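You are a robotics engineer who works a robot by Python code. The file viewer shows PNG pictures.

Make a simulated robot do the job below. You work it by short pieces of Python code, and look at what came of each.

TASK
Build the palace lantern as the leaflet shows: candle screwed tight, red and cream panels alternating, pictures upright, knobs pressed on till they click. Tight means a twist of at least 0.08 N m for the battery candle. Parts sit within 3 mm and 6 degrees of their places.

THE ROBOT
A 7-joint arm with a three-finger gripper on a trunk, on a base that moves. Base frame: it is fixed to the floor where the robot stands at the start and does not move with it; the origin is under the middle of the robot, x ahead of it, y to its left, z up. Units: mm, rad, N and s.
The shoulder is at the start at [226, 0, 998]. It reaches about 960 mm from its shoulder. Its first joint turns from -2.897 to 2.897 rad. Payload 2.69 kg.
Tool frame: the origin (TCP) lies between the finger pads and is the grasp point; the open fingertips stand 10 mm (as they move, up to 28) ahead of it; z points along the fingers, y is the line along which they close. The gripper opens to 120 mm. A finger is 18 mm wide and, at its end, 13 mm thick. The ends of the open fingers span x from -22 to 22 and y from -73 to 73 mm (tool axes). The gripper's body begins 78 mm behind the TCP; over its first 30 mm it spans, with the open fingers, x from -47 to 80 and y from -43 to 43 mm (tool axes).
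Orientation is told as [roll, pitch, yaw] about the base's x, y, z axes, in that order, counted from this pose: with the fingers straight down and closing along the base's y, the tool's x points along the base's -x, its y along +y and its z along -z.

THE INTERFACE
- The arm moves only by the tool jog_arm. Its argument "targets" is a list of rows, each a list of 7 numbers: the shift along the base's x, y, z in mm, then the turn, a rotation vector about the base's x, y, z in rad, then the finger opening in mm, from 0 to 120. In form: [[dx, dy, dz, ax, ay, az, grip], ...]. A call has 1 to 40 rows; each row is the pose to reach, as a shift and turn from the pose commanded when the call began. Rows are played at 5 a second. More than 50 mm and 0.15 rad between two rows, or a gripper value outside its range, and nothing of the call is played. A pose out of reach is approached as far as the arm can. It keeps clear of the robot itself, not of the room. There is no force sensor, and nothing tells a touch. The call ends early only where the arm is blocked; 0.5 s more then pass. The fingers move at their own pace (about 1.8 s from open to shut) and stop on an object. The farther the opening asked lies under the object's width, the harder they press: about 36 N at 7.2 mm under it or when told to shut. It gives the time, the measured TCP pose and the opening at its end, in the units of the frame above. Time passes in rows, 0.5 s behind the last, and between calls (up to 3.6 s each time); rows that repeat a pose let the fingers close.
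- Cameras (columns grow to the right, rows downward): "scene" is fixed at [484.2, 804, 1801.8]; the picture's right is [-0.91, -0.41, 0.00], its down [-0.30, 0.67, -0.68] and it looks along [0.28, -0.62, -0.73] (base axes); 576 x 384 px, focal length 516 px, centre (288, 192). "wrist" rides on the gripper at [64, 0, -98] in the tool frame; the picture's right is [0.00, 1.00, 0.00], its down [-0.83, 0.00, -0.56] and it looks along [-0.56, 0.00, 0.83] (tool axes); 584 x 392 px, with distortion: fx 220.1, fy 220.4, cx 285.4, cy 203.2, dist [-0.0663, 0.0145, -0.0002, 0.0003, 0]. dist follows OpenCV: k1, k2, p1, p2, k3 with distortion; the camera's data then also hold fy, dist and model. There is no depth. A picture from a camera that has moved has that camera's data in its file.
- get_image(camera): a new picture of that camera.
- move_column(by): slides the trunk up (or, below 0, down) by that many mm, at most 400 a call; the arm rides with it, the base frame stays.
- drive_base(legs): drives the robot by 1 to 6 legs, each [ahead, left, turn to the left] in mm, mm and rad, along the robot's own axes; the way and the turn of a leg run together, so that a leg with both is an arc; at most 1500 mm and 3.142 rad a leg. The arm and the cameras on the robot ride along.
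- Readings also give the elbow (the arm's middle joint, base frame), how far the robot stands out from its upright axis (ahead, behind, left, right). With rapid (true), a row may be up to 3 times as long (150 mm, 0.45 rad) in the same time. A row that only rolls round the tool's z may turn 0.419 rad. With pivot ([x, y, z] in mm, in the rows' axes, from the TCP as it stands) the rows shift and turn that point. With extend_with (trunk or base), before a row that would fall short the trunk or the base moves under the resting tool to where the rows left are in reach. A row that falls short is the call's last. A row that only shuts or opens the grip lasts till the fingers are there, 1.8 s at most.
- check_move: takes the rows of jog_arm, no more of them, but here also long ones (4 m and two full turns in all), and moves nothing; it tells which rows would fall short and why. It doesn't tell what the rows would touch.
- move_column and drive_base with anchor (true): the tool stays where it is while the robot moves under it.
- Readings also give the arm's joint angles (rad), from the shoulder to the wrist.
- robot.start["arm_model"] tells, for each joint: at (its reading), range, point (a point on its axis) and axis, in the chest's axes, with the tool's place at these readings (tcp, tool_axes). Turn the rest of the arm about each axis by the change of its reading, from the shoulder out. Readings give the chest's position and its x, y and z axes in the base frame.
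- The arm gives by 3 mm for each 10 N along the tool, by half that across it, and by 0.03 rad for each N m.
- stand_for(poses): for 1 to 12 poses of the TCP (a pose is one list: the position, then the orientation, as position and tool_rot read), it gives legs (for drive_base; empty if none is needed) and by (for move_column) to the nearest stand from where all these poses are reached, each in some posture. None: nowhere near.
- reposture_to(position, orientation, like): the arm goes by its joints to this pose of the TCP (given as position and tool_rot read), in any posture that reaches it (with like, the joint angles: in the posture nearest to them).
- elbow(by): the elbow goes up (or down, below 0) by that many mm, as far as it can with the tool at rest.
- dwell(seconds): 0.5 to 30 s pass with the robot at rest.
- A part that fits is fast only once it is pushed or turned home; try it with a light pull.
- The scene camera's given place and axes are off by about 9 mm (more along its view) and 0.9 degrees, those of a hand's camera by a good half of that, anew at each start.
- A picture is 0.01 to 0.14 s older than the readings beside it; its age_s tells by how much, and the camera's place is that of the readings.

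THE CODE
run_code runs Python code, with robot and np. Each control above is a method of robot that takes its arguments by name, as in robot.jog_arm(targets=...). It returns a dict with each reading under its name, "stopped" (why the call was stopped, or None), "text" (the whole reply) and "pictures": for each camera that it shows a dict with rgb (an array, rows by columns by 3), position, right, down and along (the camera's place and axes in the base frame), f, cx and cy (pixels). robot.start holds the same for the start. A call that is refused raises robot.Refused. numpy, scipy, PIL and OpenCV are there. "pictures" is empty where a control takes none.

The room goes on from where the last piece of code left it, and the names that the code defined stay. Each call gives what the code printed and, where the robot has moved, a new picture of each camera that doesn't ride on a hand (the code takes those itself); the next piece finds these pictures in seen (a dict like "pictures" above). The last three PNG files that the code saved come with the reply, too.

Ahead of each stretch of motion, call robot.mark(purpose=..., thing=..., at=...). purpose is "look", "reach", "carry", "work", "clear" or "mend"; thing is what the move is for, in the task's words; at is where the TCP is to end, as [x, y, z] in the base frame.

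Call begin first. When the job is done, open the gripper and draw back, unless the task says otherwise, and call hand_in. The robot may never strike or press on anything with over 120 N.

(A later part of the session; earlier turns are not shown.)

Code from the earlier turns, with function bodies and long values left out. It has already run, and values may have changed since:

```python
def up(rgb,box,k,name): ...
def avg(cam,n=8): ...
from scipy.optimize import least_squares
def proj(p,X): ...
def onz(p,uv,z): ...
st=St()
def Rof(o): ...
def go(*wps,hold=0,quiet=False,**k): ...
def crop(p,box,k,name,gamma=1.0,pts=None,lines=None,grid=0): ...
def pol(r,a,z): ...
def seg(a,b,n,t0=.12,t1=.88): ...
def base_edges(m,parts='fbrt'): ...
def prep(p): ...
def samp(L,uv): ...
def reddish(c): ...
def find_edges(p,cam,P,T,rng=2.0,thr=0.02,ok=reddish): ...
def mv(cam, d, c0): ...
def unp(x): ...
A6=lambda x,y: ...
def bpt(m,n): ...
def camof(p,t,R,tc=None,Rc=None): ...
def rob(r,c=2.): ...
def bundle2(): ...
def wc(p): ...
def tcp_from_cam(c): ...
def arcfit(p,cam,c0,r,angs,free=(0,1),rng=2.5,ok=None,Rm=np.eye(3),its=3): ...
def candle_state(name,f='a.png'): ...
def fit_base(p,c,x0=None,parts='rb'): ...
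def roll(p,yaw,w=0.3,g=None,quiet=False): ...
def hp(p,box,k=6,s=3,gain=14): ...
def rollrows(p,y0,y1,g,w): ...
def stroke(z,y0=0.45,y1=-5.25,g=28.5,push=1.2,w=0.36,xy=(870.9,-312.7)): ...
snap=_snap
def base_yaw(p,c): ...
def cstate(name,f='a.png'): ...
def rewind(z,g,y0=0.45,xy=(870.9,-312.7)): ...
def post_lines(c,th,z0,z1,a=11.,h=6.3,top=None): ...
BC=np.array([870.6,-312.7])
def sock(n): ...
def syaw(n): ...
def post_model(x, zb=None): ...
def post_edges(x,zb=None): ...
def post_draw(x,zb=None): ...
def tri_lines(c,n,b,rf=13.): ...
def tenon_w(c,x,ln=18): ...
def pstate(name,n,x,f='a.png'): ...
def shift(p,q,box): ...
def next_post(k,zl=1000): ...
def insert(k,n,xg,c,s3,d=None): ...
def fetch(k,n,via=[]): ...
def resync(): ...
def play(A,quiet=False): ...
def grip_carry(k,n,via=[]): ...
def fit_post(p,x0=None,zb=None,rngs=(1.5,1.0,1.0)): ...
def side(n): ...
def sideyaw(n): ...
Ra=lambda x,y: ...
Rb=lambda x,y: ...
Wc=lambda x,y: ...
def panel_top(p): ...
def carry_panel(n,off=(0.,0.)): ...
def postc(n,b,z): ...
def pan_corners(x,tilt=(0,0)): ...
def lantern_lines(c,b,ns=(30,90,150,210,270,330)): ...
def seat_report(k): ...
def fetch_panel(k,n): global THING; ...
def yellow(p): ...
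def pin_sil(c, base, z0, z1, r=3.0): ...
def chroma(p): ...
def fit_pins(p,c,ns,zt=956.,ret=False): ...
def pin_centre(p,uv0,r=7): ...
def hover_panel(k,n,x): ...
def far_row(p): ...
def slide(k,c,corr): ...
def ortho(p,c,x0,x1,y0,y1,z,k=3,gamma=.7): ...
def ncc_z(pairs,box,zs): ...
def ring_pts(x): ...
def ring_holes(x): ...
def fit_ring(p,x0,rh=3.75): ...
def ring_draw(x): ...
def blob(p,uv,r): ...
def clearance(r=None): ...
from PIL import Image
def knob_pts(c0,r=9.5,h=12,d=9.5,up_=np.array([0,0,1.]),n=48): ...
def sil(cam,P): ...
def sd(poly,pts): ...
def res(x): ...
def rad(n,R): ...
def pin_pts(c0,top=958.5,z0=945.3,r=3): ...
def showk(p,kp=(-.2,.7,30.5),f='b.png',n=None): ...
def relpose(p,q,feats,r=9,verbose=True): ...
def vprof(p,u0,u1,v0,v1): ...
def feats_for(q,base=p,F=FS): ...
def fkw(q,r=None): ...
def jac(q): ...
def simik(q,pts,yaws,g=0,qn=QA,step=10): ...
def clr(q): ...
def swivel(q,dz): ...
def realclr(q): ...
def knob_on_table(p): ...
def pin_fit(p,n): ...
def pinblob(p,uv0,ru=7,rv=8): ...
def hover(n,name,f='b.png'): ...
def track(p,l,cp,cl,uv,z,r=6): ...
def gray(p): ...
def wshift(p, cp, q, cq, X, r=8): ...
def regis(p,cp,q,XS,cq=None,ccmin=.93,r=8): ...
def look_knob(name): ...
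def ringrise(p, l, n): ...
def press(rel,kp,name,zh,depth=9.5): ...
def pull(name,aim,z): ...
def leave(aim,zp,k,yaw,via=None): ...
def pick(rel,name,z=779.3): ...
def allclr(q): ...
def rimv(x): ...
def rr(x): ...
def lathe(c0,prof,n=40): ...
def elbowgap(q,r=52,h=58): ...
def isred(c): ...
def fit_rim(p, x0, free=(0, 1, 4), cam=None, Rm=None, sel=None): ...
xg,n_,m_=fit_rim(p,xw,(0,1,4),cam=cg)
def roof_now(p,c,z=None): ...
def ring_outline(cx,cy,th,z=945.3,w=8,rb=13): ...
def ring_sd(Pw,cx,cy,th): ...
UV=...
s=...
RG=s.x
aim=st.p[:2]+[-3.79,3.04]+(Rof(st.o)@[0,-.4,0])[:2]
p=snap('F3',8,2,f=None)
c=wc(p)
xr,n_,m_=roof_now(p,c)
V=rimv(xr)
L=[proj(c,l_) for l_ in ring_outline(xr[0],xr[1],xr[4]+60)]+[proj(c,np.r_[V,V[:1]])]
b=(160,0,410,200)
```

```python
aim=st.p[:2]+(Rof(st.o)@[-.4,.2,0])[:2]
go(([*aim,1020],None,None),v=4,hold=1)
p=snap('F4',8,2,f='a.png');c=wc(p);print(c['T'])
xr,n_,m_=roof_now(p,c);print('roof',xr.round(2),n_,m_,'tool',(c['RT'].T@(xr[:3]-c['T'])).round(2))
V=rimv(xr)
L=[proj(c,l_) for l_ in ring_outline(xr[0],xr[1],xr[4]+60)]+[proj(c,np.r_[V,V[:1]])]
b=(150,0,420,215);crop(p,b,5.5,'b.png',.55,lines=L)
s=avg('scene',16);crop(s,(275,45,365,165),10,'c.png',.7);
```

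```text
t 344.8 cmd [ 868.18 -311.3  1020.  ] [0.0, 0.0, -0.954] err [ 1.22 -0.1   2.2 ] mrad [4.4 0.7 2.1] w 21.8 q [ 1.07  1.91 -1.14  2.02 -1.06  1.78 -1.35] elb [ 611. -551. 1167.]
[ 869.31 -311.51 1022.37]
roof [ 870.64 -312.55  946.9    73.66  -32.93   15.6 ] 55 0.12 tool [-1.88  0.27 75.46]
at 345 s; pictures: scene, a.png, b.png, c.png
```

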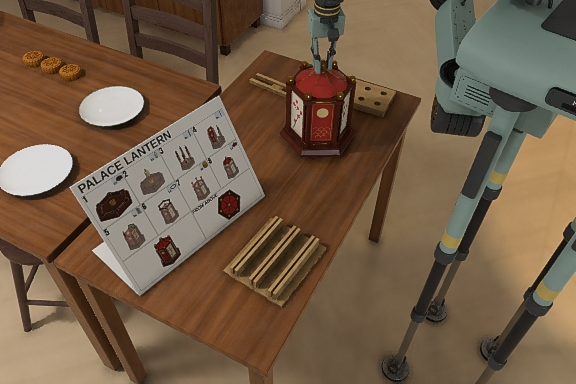

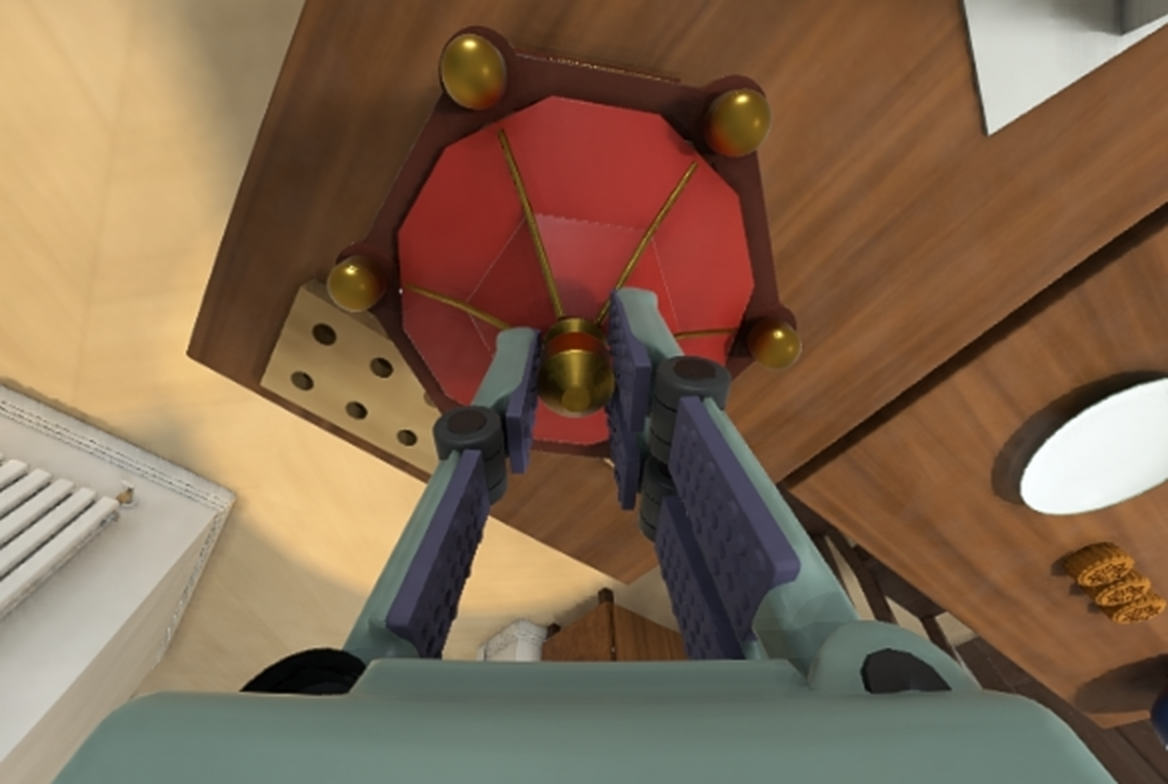

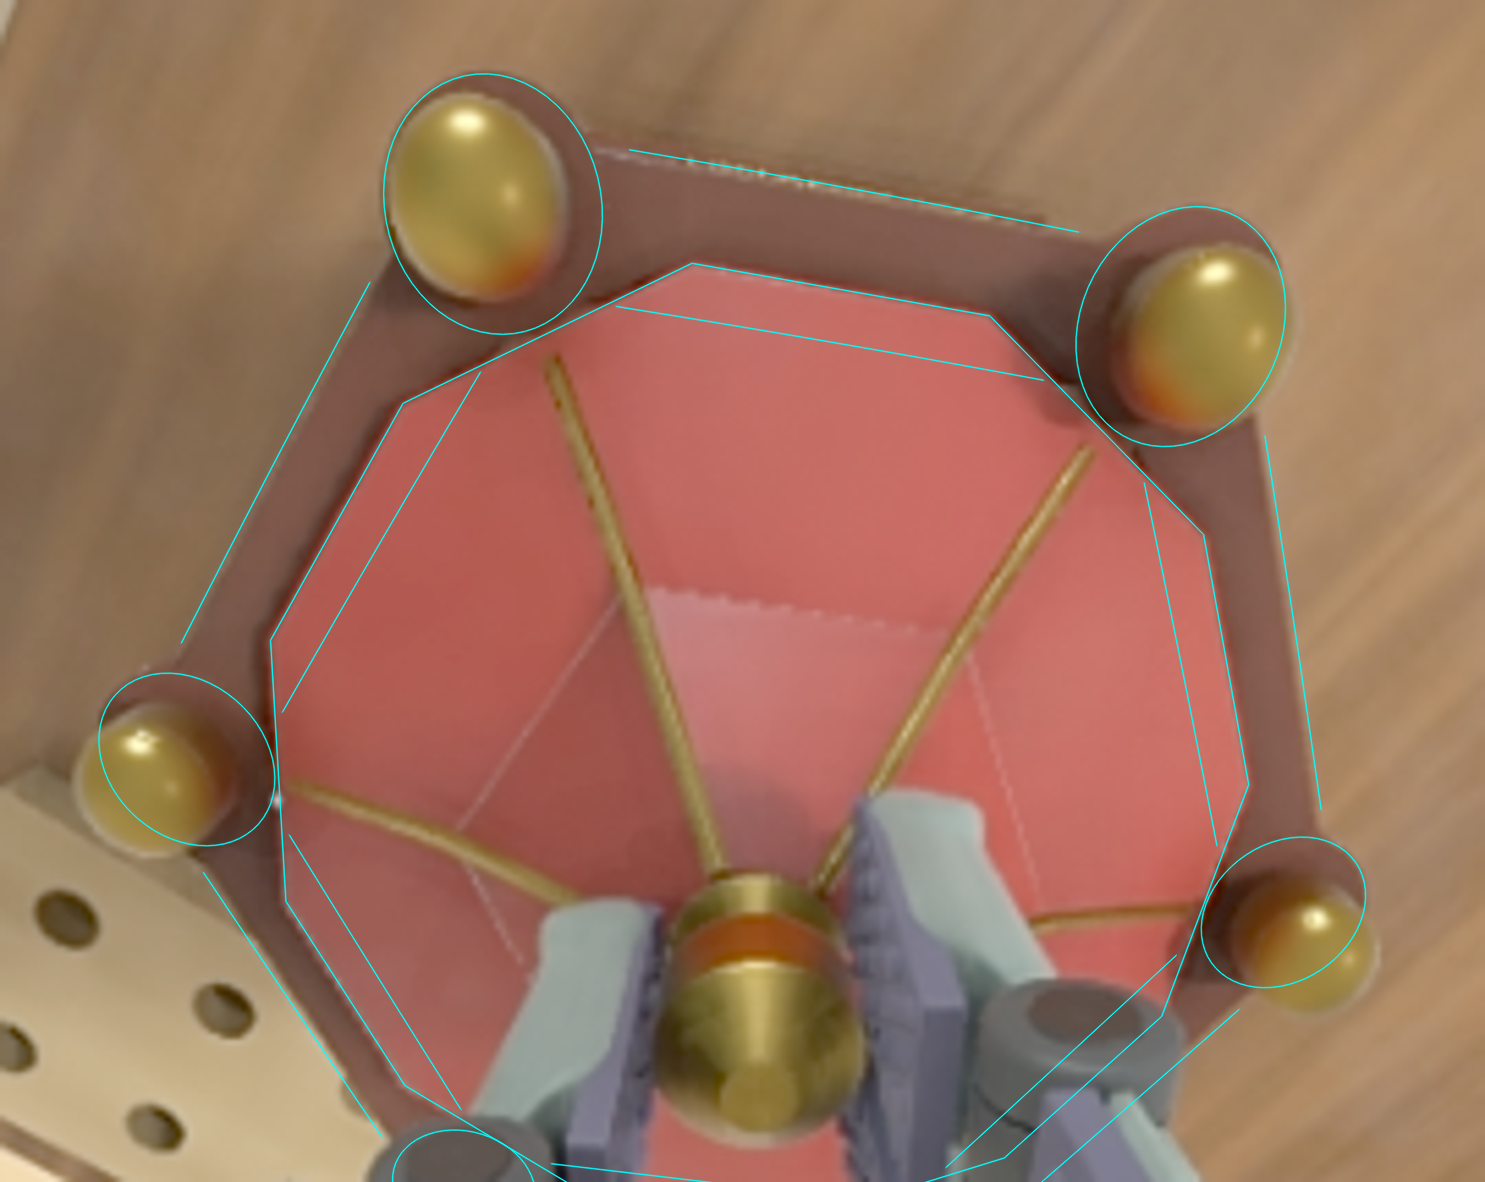

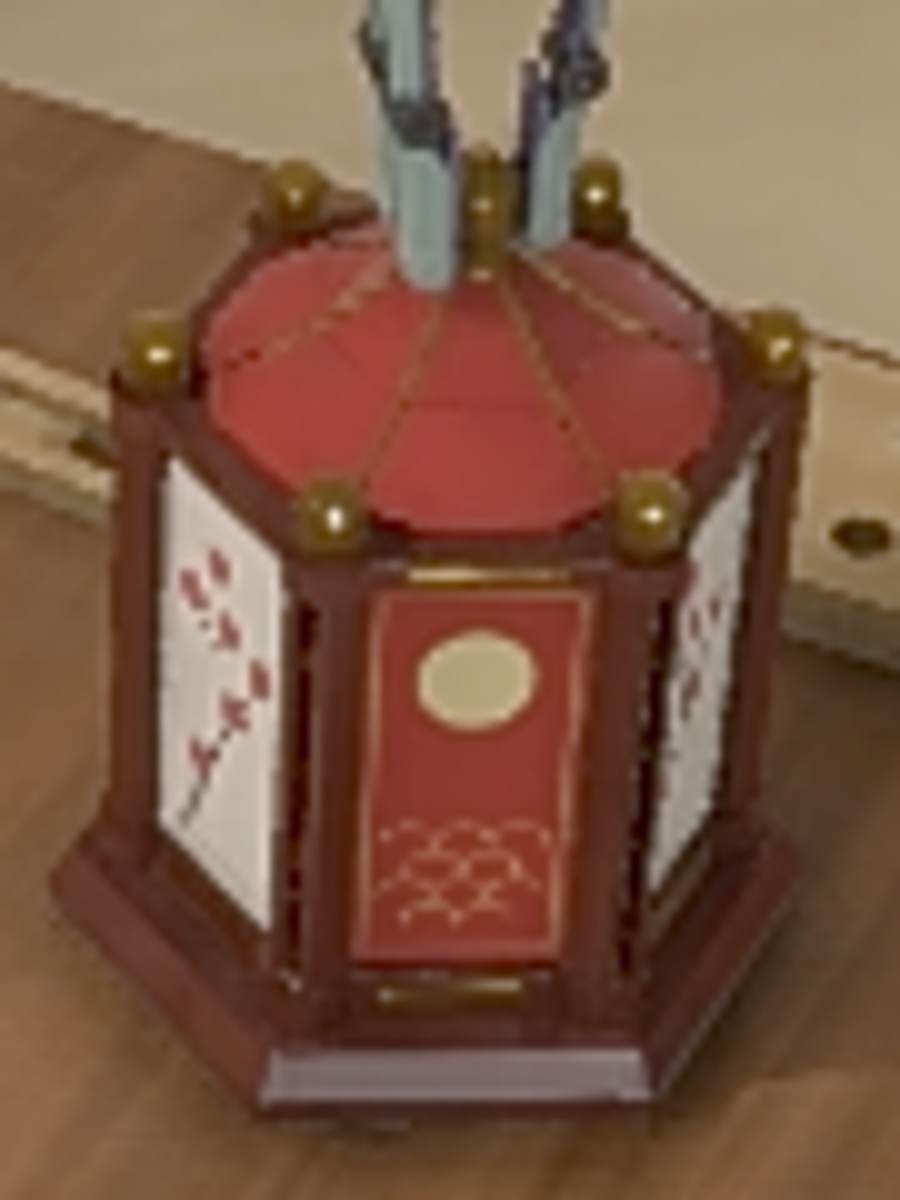

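```python
robot.mark(purpose='clear',thing='roof',at=[745,-175,1110])
go(([*aim,1022.3],None,40),quiet=True)
go(([*aim,1085],None,60),([745,-175,1110],None,110),blend=25)
p=snap('END',10,2.5,f='a.png');c=wc(p)
s=avg('scene',24);up(s['rgb'],None,3,'b.png')
L=[proj(c,l_) for l_ in ring_outline(*BC,26.8)]+[sil(c,knob_pts([*sock(n)[:2],946.5],9.4,9.5,9.4)) for n in range(30,360,60)]
V=rimv(np.r_[BC,947.8,73.66,26.8,15.6]);L+=[proj(c,np.r_[V,V[:1]])]+[proj(c,l_) for l_ in lathe(BC,[(11,820+190.3),(4,828+190.3)])]
uv=proj(c,[*BC,900])[0];b=(int(uv[0])-75,int(uv[1])-75,int(uv[0])+75,int(uv[1])+85)
Image.fromarray(np.hstack([crop(p,b,5.5,None,.6),crop(p,b,5.5,None,.6,lines=L)])).save('c.png')
```

```text
t 348.0 cmd [ 745. -175. 1110.] [0.0, 0.0, -0.954] err [1.1 0.7 0.5] mrad [-0.8 -0.6  4.1] w 109.4 q [ 0.92  2.1  -0.79  2.14 -0.68  1.81 -0.88] elb [ 637. -500. 1235.]
at 348 s; pictures: scene, a.png, b.png, c.png
```

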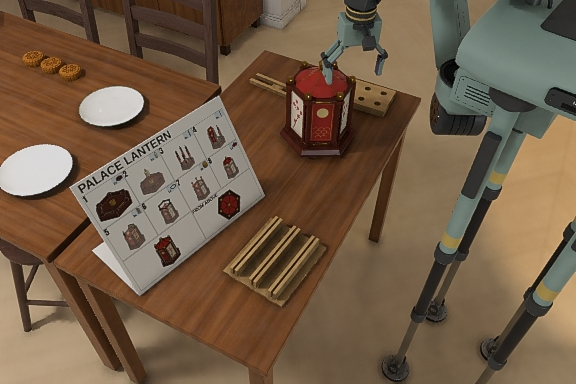

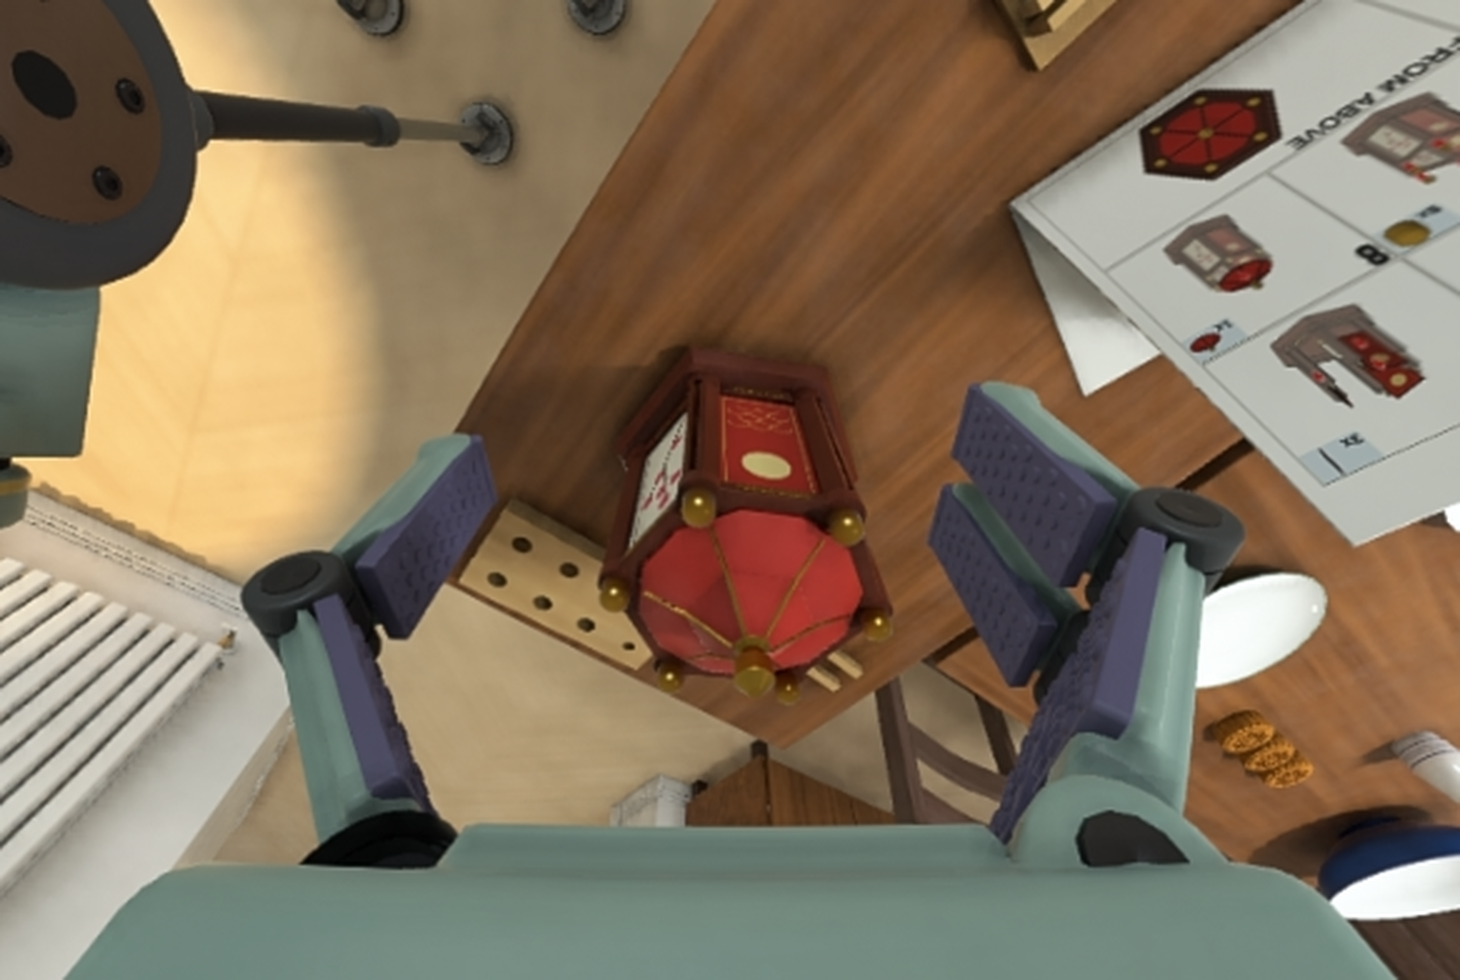

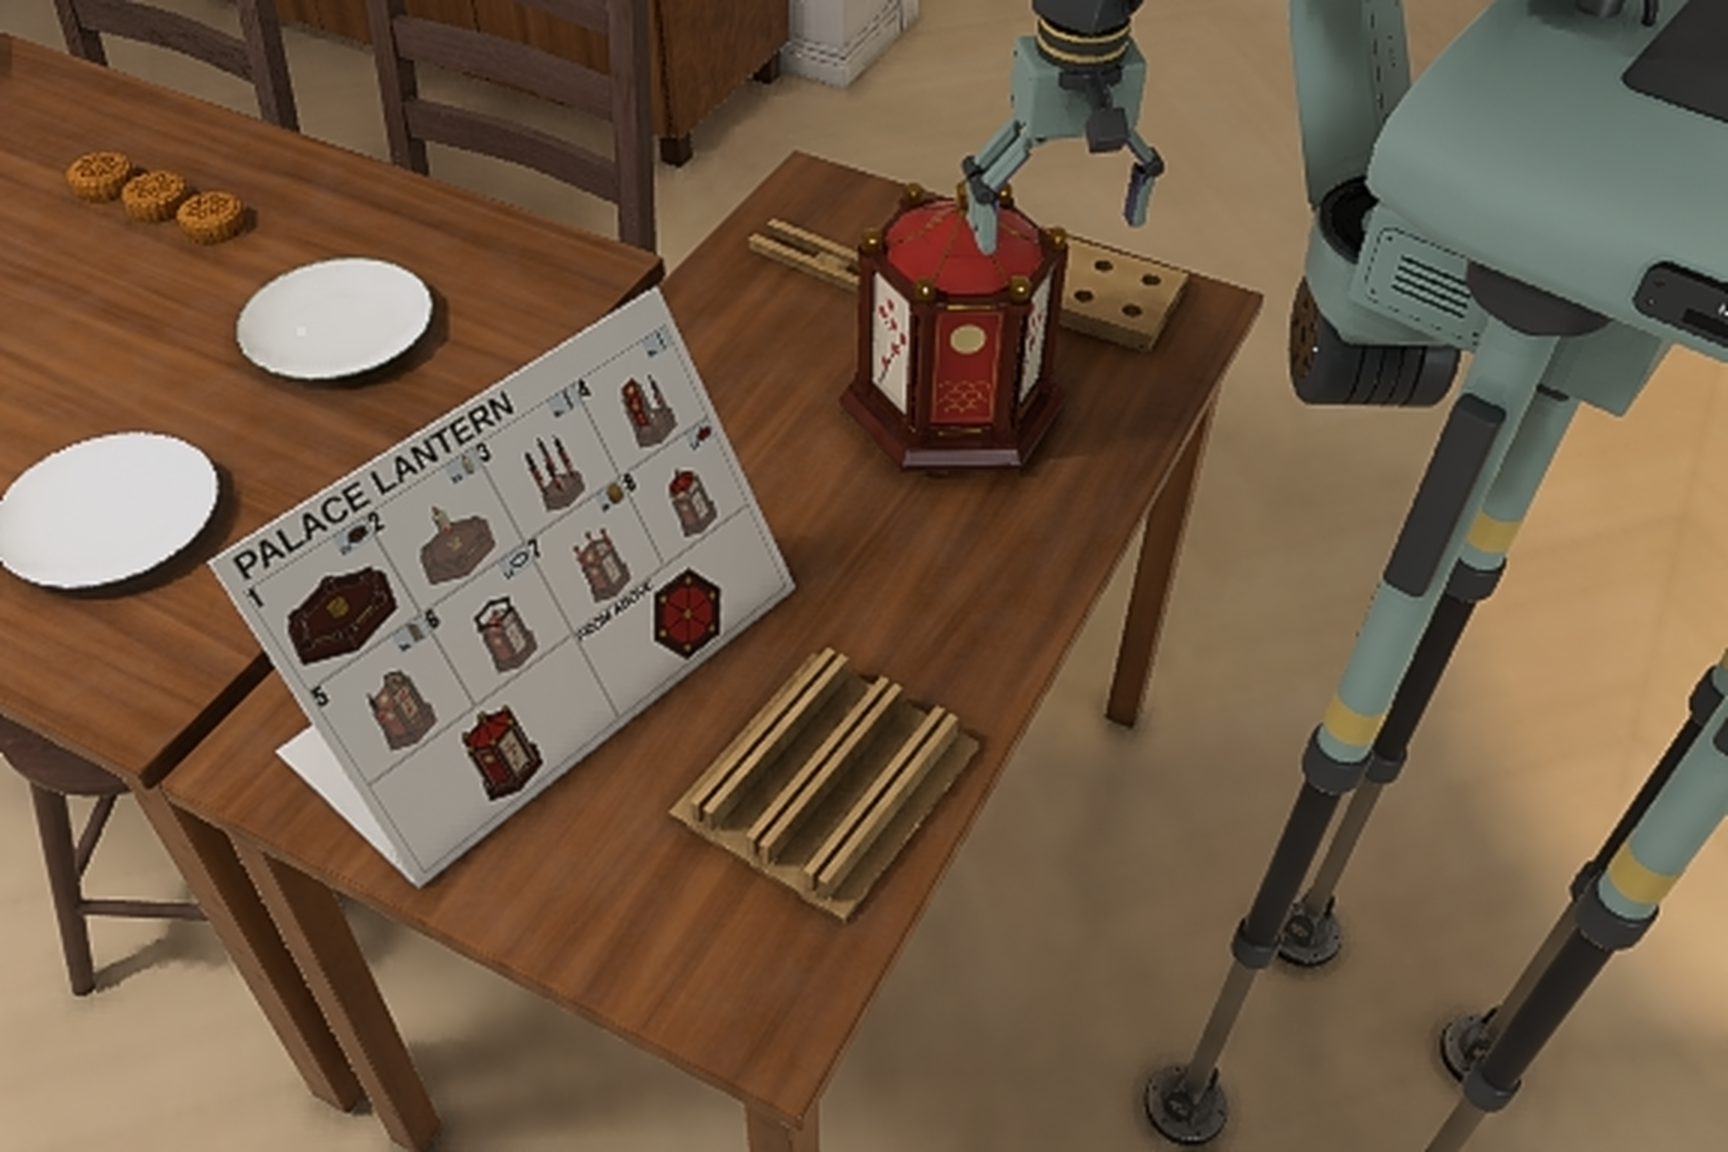

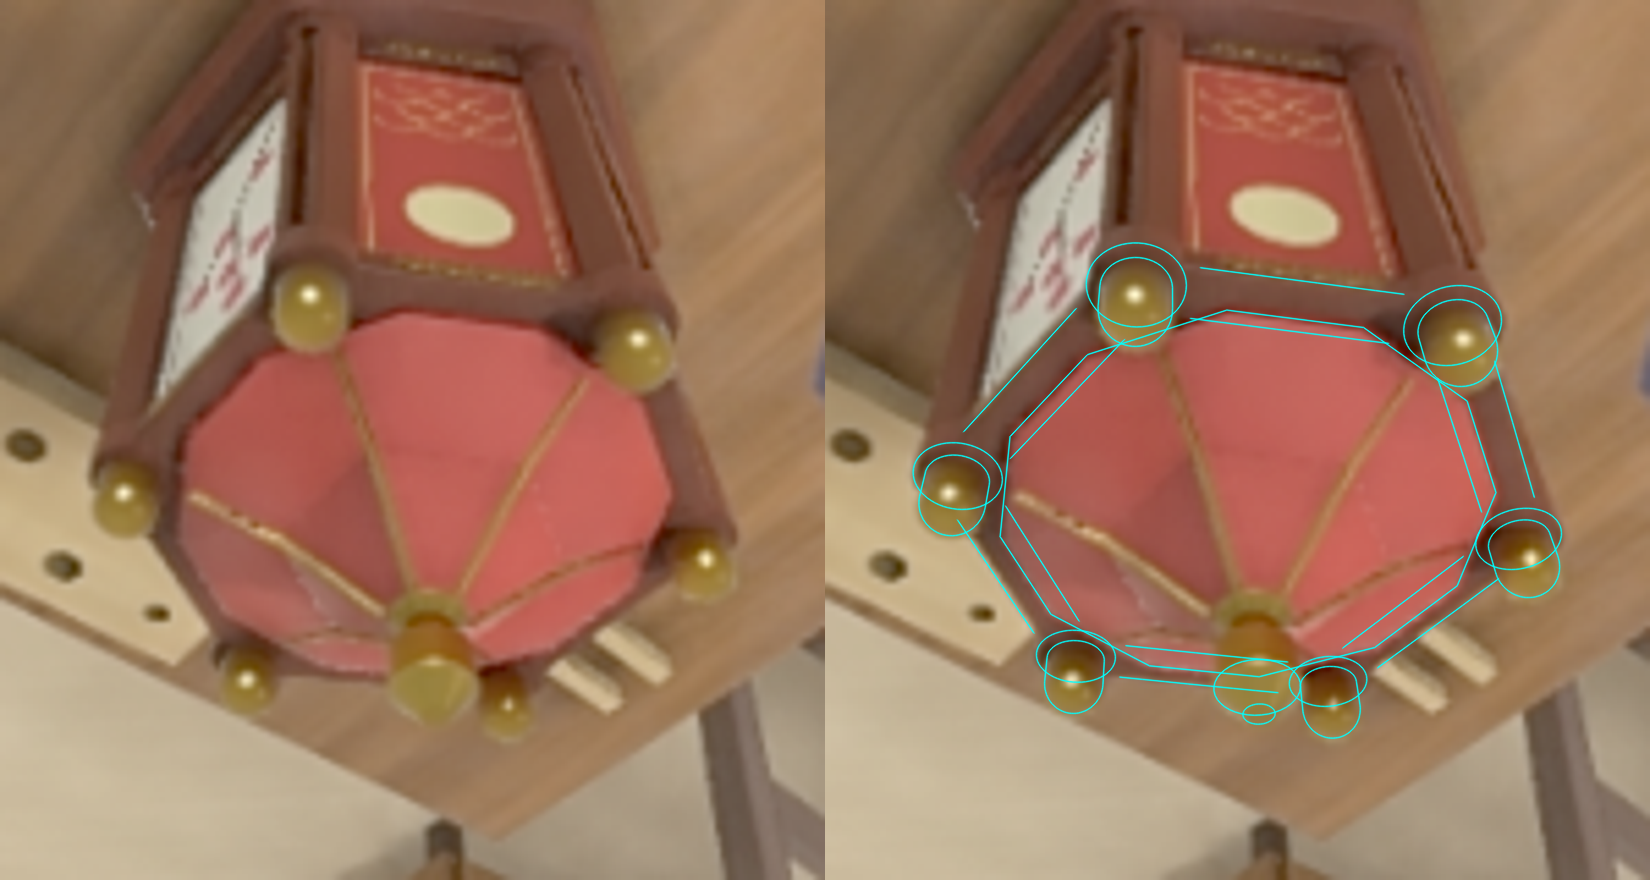

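Request:
hand_in()

```text
Handed in.
```

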